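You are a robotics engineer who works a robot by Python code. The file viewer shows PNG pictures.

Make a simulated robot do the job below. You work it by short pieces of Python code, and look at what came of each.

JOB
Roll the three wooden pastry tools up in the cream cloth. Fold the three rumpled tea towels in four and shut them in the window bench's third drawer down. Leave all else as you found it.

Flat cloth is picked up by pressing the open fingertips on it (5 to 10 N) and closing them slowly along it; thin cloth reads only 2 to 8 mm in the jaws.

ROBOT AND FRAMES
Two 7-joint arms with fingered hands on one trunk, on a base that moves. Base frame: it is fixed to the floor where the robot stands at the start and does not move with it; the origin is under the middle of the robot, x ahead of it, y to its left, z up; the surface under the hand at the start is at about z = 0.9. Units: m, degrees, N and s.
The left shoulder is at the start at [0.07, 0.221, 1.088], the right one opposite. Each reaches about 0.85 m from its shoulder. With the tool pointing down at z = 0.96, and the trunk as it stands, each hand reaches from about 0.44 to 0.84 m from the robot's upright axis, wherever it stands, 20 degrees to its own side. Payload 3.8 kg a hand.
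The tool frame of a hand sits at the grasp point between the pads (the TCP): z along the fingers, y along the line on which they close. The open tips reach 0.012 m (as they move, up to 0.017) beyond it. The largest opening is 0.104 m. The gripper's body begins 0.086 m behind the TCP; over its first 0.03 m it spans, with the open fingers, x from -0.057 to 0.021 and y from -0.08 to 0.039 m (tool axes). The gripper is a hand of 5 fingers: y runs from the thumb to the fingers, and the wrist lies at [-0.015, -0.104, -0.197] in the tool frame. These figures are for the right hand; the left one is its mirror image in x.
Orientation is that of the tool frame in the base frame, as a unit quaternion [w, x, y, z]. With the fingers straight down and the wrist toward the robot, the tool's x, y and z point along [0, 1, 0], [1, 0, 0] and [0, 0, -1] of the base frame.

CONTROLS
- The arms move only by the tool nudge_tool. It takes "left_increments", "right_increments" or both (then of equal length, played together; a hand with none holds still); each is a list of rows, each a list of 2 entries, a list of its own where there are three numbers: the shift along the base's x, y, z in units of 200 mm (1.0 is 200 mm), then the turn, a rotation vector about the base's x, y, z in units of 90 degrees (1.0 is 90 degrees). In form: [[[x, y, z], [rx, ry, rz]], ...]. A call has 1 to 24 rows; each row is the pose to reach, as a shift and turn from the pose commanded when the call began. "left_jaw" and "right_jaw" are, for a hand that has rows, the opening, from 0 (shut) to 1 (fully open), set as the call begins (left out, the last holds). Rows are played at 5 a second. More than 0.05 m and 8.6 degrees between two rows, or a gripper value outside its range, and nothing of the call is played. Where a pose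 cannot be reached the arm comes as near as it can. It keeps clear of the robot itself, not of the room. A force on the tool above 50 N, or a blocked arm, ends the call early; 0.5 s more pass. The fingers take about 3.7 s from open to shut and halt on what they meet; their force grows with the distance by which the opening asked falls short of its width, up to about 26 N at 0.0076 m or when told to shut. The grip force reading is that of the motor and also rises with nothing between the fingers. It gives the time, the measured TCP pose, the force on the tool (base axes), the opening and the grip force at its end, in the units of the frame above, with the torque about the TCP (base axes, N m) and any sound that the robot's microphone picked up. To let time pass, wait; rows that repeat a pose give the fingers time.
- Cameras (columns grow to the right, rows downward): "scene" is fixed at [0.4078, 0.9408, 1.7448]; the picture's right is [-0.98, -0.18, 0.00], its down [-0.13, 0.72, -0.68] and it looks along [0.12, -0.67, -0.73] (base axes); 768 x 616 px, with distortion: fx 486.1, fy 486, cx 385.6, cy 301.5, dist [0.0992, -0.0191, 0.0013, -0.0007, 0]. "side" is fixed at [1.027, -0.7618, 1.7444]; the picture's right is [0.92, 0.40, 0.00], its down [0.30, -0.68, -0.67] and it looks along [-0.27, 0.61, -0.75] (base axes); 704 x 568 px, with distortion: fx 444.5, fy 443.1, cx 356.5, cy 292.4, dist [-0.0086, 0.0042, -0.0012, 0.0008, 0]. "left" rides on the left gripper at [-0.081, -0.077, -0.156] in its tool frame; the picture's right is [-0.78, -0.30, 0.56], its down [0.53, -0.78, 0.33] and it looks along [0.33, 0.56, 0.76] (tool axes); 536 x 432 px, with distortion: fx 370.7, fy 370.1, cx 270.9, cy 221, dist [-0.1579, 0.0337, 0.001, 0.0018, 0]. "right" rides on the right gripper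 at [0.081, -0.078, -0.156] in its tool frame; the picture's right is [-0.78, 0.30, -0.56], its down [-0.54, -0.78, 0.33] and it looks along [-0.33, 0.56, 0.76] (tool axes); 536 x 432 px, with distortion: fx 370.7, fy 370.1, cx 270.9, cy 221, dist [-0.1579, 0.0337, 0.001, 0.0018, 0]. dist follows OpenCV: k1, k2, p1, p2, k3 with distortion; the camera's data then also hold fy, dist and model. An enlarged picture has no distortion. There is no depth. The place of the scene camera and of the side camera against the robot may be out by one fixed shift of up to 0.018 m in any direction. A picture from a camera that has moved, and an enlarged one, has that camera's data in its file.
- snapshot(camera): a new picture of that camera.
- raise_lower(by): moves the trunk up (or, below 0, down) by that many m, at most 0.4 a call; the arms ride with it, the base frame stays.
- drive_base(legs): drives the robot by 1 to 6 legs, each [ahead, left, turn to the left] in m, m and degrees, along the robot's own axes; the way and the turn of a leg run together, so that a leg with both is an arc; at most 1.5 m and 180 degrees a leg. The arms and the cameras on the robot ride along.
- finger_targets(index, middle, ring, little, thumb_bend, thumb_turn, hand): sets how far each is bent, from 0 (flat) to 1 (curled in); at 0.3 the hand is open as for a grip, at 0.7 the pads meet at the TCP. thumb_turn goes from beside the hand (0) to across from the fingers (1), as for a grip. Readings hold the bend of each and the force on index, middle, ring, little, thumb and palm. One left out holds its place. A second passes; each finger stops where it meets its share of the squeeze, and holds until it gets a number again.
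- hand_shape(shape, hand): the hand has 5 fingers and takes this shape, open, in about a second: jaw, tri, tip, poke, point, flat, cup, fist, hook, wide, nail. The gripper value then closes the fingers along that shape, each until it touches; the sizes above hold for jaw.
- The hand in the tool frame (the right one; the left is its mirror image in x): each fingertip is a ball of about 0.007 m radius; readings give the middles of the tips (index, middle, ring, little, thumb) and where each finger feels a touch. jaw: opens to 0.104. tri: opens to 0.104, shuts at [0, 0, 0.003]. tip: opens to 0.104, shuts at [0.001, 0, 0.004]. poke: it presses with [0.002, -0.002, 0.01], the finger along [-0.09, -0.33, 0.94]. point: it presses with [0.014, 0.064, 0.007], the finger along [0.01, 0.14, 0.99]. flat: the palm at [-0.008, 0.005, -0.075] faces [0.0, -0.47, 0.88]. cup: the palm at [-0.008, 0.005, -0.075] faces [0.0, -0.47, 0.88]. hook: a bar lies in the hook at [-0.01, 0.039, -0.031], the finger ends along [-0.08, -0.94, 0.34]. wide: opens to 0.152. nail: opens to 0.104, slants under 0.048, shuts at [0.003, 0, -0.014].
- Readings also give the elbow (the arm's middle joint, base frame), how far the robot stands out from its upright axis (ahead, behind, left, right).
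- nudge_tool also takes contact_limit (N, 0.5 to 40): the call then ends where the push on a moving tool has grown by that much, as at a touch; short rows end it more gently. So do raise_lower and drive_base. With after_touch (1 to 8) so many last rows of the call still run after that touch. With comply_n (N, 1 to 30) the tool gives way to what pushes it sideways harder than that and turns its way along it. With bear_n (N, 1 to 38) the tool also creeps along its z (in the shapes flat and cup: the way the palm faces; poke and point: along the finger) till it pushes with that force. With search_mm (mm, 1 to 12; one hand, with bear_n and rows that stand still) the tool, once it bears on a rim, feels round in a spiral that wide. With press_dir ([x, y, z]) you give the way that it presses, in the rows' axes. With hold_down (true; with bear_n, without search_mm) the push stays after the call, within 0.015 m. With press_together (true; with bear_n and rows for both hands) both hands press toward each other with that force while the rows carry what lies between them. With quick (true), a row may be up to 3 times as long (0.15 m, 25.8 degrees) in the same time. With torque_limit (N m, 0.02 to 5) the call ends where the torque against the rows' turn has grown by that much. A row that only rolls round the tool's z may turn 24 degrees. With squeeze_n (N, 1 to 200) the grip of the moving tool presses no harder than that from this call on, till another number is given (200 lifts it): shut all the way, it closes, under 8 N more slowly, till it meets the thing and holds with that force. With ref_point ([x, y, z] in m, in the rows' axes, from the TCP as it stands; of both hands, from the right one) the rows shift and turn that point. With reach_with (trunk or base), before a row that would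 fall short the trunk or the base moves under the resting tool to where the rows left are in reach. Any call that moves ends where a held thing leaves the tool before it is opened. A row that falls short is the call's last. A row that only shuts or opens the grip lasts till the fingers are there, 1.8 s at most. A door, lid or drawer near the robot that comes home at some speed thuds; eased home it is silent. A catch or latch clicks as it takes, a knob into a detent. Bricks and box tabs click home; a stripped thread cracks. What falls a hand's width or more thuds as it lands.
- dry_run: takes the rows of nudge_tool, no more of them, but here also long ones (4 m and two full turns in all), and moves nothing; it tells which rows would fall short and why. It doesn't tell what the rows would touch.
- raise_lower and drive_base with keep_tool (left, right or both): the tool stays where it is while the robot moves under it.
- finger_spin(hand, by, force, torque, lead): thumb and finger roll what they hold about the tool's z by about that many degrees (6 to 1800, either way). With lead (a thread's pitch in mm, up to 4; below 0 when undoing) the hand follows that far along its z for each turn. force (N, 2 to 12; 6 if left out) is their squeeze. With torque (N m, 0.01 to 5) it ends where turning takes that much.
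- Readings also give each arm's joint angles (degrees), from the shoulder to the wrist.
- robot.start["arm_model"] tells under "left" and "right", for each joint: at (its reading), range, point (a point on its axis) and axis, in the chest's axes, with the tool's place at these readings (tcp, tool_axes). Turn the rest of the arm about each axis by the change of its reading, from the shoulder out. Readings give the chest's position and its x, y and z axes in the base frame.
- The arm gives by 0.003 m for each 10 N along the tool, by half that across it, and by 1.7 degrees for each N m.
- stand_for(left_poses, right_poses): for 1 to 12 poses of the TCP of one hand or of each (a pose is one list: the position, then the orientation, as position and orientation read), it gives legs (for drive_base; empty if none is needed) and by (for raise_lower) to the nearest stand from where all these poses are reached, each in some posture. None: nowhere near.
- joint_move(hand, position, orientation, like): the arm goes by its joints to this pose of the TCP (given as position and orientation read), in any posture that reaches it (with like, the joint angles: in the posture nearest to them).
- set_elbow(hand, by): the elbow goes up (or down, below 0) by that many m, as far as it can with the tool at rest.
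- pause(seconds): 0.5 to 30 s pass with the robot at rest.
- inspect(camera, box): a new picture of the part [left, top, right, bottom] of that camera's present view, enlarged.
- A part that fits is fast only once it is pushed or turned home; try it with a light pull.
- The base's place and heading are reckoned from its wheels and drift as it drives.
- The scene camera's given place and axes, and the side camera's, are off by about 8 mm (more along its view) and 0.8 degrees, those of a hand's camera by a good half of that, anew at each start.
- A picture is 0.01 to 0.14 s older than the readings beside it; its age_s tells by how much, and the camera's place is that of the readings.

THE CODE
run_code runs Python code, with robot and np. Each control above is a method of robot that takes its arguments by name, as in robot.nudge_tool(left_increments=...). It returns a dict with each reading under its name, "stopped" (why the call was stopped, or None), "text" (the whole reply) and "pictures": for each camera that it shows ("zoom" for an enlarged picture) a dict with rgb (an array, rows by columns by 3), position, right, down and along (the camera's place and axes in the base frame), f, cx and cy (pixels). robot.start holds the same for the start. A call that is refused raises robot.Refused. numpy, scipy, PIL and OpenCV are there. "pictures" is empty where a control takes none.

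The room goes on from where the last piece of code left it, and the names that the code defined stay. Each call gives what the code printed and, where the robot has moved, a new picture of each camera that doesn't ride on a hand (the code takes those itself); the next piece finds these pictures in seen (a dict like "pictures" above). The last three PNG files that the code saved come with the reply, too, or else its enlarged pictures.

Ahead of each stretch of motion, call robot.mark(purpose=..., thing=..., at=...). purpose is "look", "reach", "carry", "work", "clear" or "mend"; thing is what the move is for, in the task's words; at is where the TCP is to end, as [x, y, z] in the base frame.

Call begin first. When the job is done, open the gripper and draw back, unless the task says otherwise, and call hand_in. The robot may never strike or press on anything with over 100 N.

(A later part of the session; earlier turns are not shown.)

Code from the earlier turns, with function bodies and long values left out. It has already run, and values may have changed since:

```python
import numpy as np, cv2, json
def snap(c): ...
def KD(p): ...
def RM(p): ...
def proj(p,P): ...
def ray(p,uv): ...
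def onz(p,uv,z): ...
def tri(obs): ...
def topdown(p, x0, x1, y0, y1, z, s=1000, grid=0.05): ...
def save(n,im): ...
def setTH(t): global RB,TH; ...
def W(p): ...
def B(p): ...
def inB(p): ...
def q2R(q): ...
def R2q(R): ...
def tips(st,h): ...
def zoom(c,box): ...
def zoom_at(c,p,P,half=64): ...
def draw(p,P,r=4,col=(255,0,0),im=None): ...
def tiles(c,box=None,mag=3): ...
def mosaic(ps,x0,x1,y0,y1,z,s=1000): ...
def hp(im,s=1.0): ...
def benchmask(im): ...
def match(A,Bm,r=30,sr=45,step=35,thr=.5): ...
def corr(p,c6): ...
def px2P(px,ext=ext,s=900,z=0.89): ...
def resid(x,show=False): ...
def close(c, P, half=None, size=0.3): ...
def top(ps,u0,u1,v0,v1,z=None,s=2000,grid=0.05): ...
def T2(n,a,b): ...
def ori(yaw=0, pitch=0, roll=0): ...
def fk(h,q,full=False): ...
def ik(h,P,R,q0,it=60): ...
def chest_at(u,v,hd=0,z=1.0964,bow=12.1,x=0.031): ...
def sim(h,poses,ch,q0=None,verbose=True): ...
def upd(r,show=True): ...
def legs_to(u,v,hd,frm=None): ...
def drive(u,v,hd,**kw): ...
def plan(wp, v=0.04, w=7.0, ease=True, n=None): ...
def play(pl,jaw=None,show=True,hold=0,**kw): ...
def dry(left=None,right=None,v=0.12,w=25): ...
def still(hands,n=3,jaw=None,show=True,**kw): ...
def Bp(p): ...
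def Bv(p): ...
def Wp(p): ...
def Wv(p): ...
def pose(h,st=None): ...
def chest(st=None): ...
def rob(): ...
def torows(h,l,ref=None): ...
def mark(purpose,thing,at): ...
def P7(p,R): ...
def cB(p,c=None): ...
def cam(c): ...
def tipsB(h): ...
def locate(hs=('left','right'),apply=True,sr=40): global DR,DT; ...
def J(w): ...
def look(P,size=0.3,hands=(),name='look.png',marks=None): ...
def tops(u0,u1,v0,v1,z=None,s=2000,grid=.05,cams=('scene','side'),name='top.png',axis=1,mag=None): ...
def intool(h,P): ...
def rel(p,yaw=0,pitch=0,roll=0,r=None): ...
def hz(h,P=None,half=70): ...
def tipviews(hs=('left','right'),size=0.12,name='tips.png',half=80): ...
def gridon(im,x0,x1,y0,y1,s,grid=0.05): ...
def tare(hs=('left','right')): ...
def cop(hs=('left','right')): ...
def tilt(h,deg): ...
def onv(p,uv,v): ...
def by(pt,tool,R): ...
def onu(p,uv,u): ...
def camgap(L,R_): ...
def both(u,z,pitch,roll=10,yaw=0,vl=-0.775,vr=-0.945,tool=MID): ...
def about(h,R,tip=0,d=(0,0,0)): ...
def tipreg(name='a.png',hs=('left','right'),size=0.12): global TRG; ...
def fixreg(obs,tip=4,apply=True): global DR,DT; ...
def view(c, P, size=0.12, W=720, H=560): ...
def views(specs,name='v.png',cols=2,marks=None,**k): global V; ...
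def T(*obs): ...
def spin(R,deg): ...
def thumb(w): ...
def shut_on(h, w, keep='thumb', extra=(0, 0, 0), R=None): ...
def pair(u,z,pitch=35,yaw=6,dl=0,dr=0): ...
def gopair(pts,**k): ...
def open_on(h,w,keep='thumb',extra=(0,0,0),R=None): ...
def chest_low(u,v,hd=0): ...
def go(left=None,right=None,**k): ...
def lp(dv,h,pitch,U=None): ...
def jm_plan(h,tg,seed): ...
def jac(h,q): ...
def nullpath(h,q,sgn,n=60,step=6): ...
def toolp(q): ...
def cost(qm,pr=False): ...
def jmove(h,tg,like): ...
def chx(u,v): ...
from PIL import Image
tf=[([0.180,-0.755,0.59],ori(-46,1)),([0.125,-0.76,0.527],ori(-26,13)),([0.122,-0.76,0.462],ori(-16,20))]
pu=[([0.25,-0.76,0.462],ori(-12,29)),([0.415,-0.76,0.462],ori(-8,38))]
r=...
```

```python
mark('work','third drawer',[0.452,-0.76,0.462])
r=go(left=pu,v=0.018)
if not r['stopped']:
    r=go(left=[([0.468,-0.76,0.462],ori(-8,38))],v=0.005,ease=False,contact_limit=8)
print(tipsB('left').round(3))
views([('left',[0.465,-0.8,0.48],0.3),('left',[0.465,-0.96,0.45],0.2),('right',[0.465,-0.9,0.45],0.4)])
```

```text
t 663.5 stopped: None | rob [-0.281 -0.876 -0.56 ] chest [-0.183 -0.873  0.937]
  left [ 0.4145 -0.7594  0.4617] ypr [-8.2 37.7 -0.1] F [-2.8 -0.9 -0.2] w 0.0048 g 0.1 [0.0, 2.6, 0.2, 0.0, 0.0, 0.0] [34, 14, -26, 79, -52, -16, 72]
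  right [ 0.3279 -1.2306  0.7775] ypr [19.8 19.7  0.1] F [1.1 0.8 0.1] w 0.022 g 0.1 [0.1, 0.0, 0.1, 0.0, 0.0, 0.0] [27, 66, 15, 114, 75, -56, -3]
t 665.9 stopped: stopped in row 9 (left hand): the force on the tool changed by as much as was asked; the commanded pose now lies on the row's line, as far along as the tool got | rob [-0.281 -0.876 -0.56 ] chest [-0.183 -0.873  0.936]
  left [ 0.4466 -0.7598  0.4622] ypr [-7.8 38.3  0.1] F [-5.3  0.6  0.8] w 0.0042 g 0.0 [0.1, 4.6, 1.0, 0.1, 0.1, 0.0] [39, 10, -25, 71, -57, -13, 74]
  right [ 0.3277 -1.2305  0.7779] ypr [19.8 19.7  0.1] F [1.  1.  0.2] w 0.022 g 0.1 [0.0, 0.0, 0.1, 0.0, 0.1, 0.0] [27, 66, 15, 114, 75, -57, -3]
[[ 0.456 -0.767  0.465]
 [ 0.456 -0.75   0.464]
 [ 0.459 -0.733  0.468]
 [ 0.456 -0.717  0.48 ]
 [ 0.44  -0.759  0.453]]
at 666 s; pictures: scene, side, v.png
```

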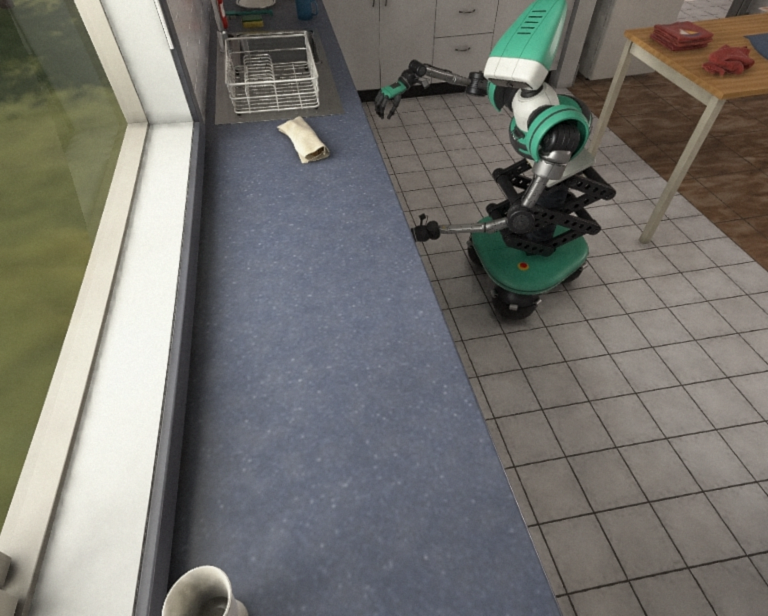

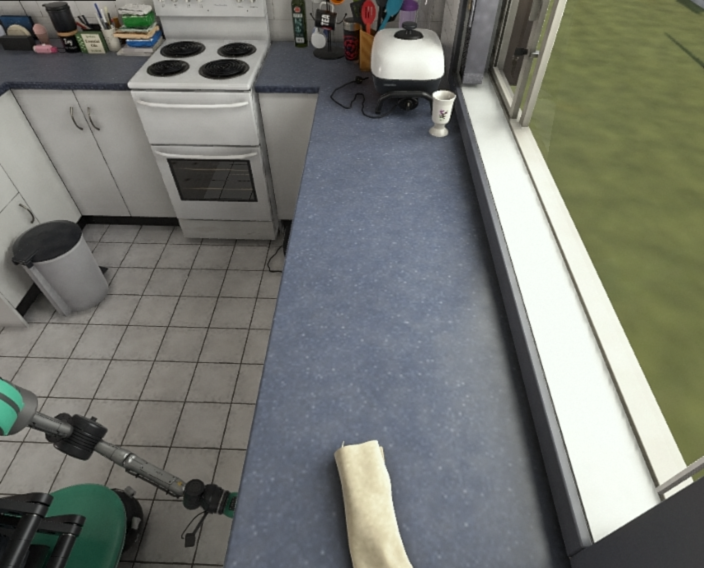

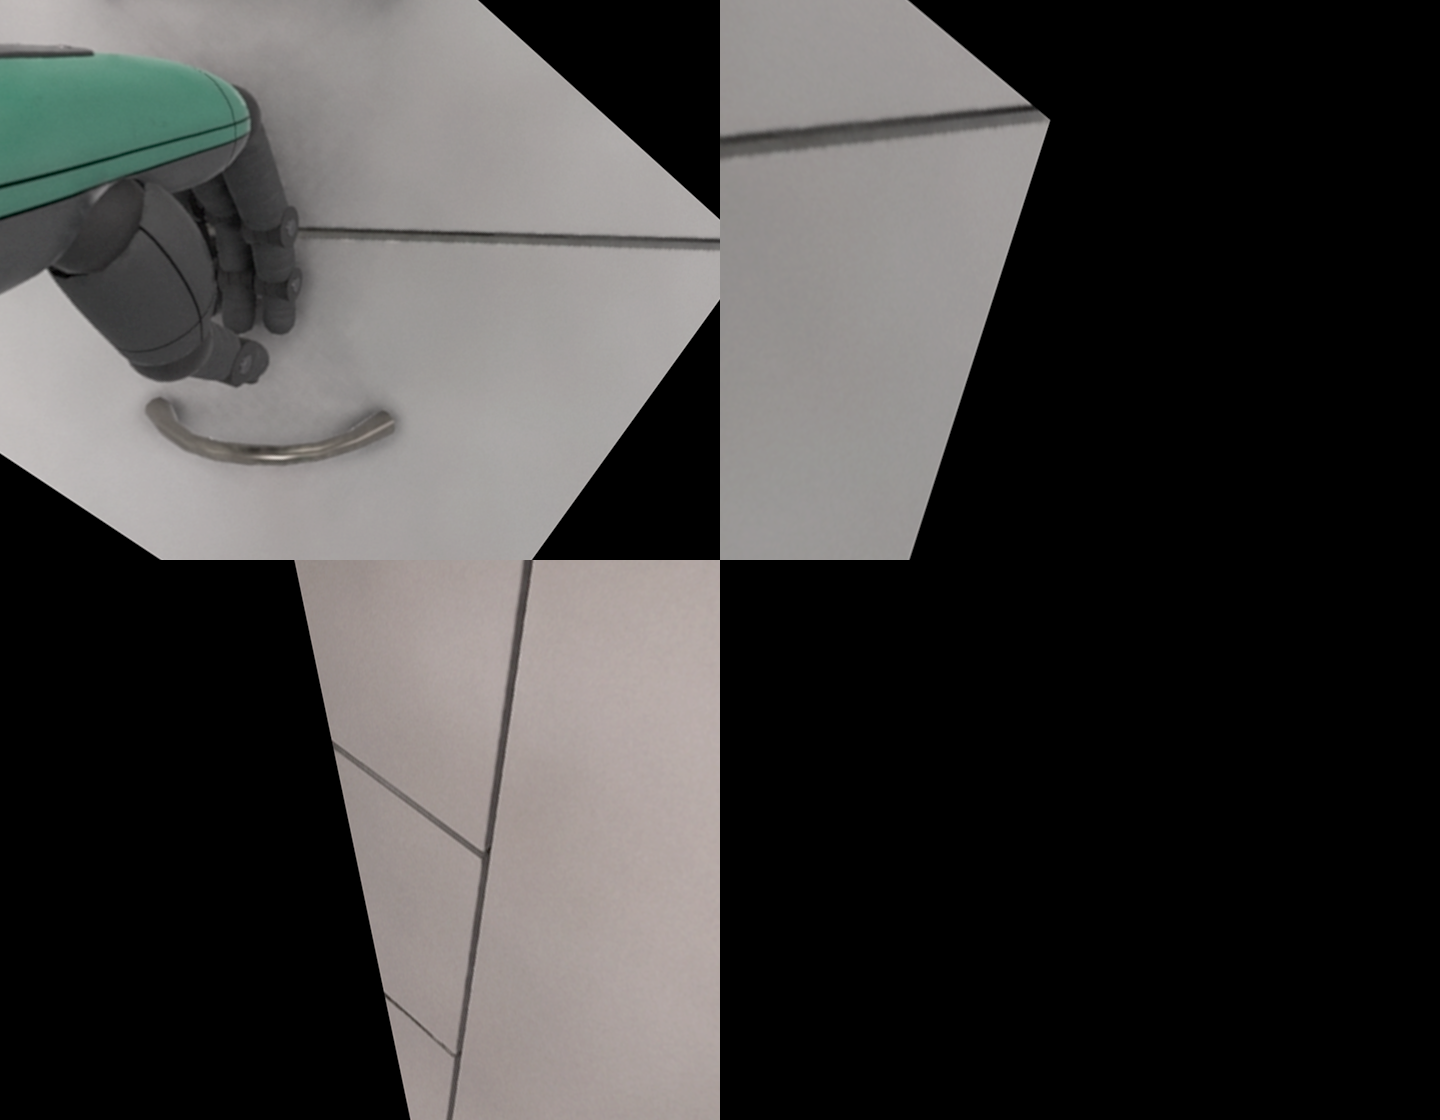

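```python
back=[([0.385,-0.755,0.475],ori(-10,35)),([0.29,-0.70,0.56],ori(-18,24))]
r=dry(left=back,right=[([0.32,-1.228,0.778],ori(20,20)),([0.30,-1.222,0.778],ori(20,19))],v=0.05,w=12)
if 'every row' in r['text']:
    mark('clear','third drawer',back[-1][0])
    r=go(left=back,right=[([0.32,-1.228,0.778],ori(20,20)),([0.30,-1.222,0.778],ori(20,19))],jaw={'left':1.0,'right':1.0},v=0.016)
    views([('left',[0.465,-0.77,0.45],0.5),('right',[0.465,-0.95,0.45],0.4),('side',[0.69,-0.84,0.92],0.34),('scene',[0.69,-0.86,0.92],0.3)])
```

```text
dry: every row is in reach
left fingertips at the last pose, as now bent (base frame): [[0.549, -0.567, 0.559], [0.547, -0.55, 0.56], [0.547, -0.534, 0.563], [0.544, -0.518, 0.576], [0.53, -0.562, 0.552]]
right fingertips at the last pose, as now bent (base frame): [[0.745, -1.029, 0.779], [0.757, -1.041, 0.781], [0.767, -1.055, 0.782], [0.775, -1.068, 0.795], [0.723, -1.056, 0.768]]
t 669.3 stopped: None | rob [-0.281 -0.876 -0.56 ] chest [-0.183 -0.873  0.936]
  left [ 0.2915 -0.7002  0.5597] ypr [-18.2  24.1  -0.1] F [ 0.3 -0.6  0.2] w 0.103 g 0.1 [0.1, 0.0, 0.0, 0.1, 0.0, 0.0] [31, 60, -39, 122, -1, -35, 58]
  right [ 0.3004 -1.2221  0.7771] ypr [19.7 19.  -0. ] F [0.9 0.6 0.2] w 0.103 g 0.0 [0.1, 0.0, 0.0, 0.1, 0.1, 0.1] [19, 62, 24, 121, 74, -60, -1]
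at 669 s; pictures: scene, side, v.png
```

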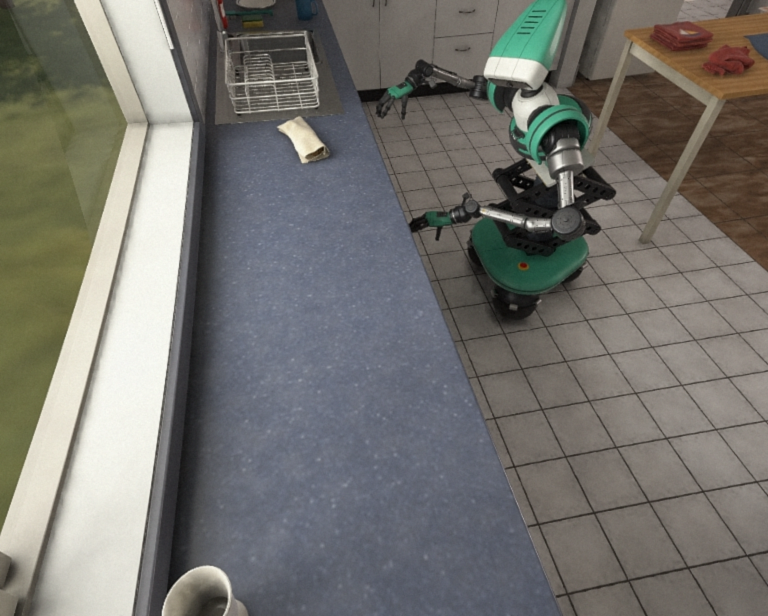

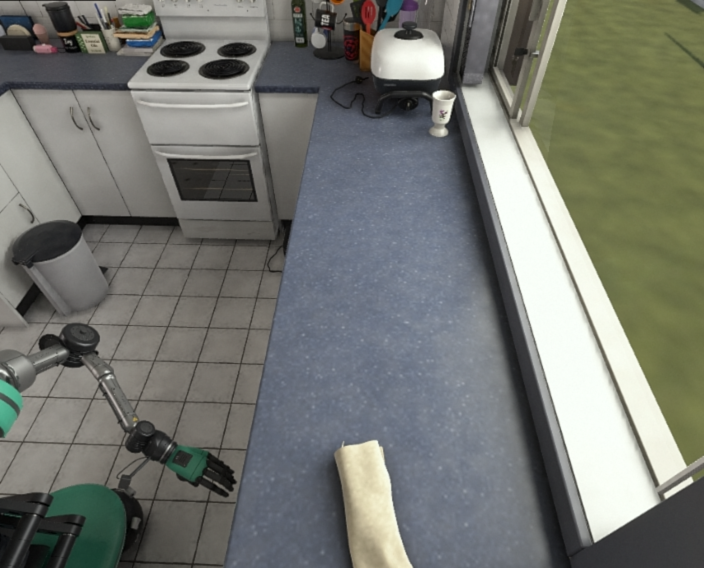

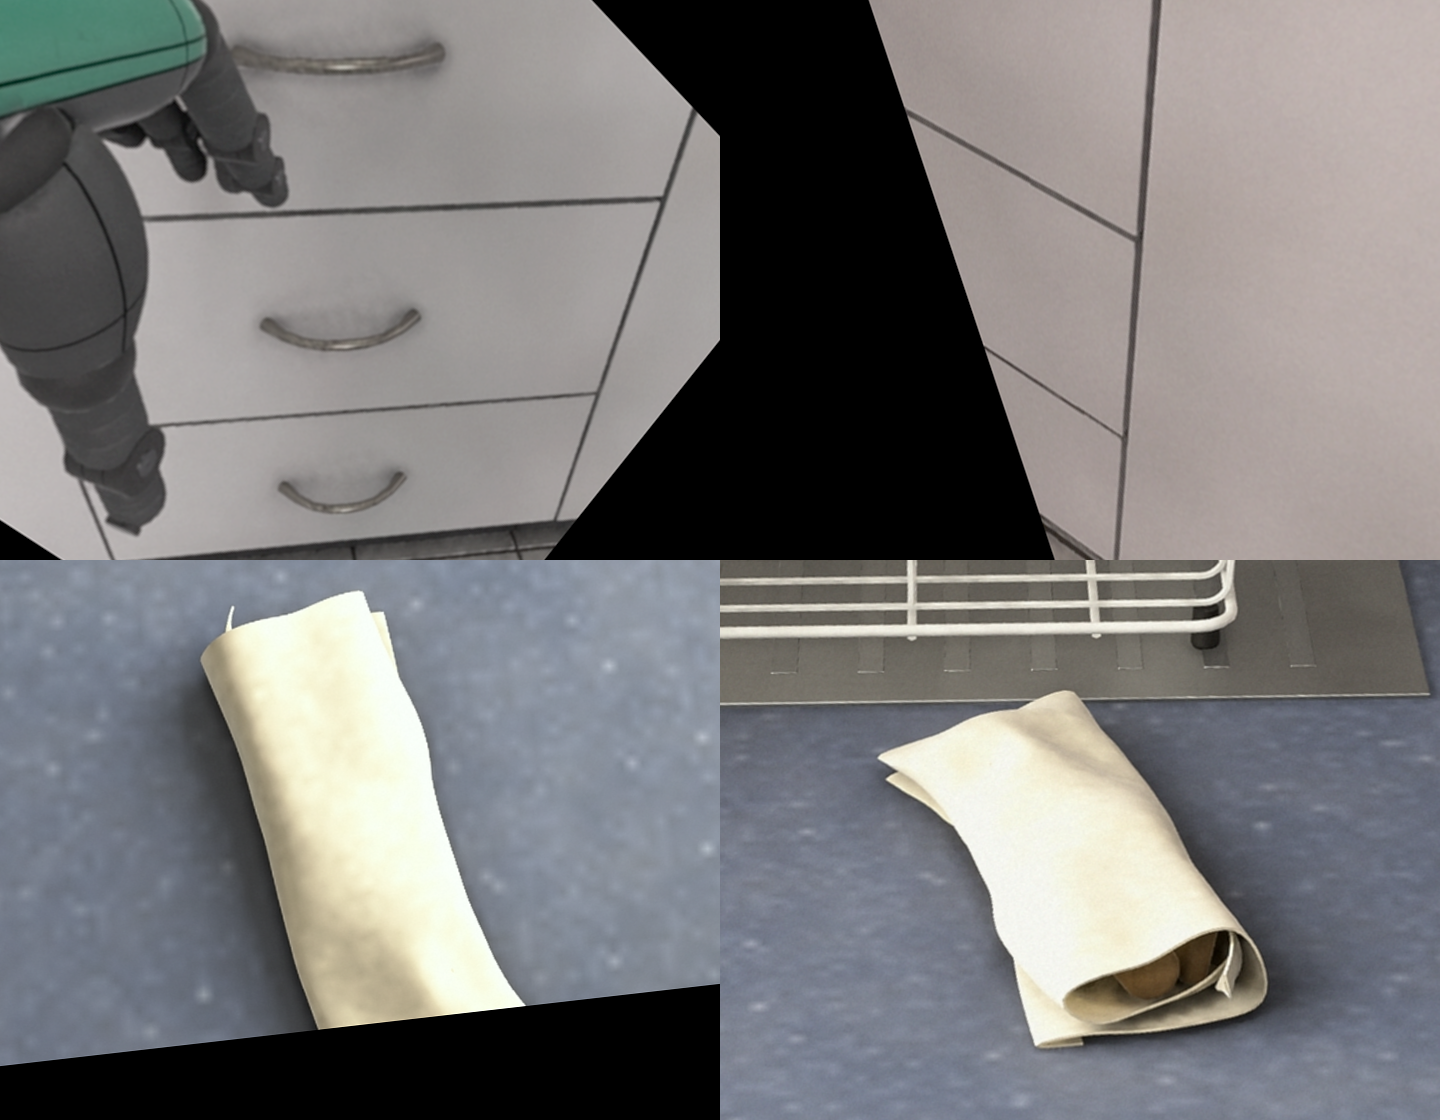

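```python
import cv2
rows=[]
for c in('scene','side'):
    a=robot.start['pictures'][c]['rgb']; b=robot.snapshot(camera=c)['pictures'][c]['rgb']
    im=np.hstack([a,b]); Image.fromarray(im).save(f'/tmp/cmp_{c}.png')
```

```text
at 669 s; pictures: cmp_scene.png, cmp_side.png
```

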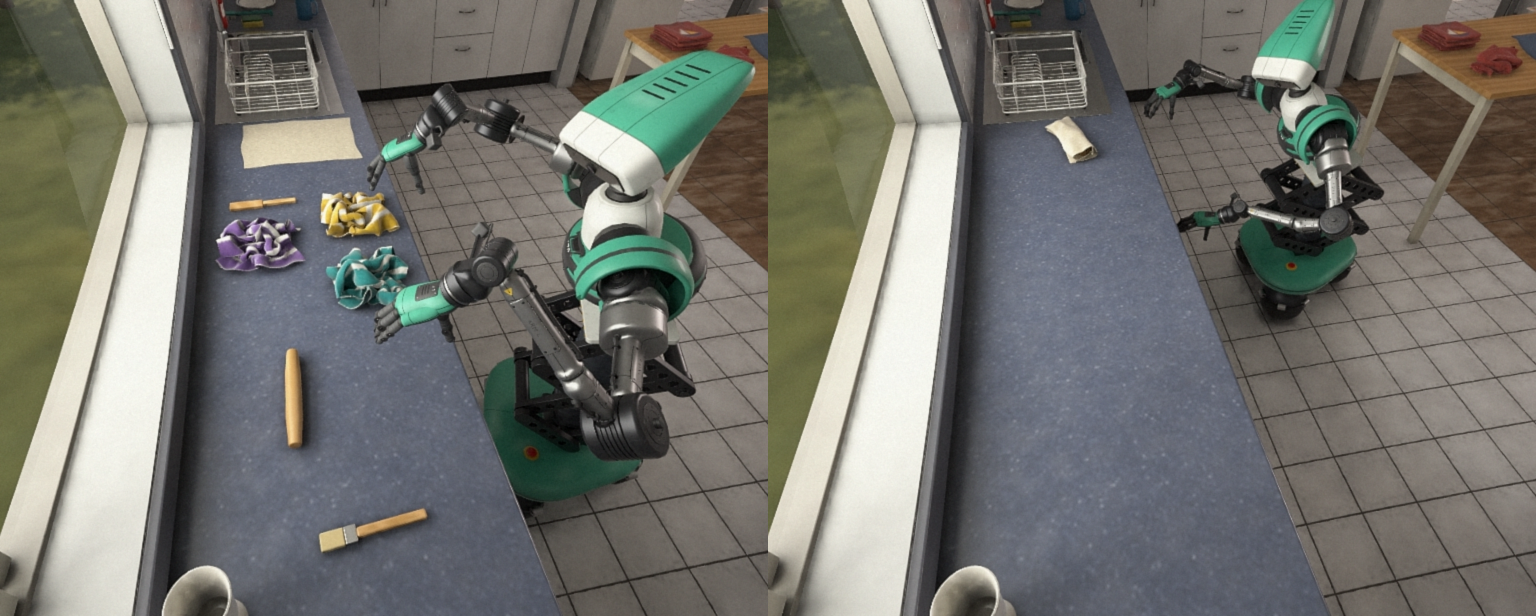

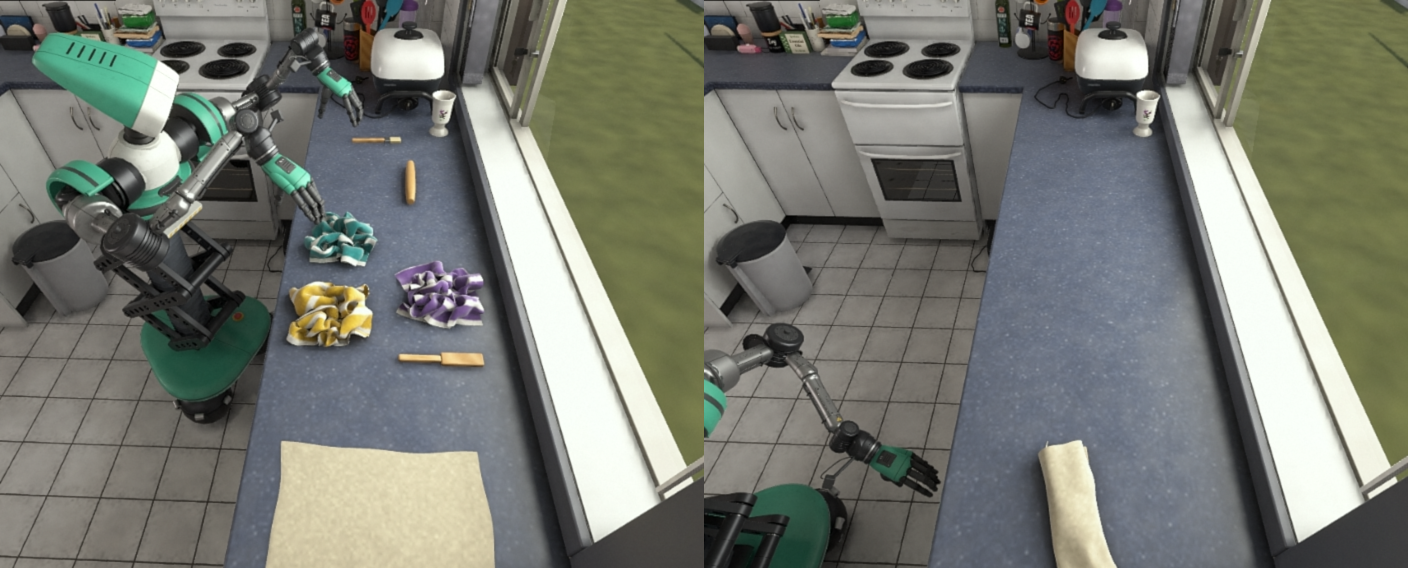

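Request:
hand_in()

```text
Handed in.
```

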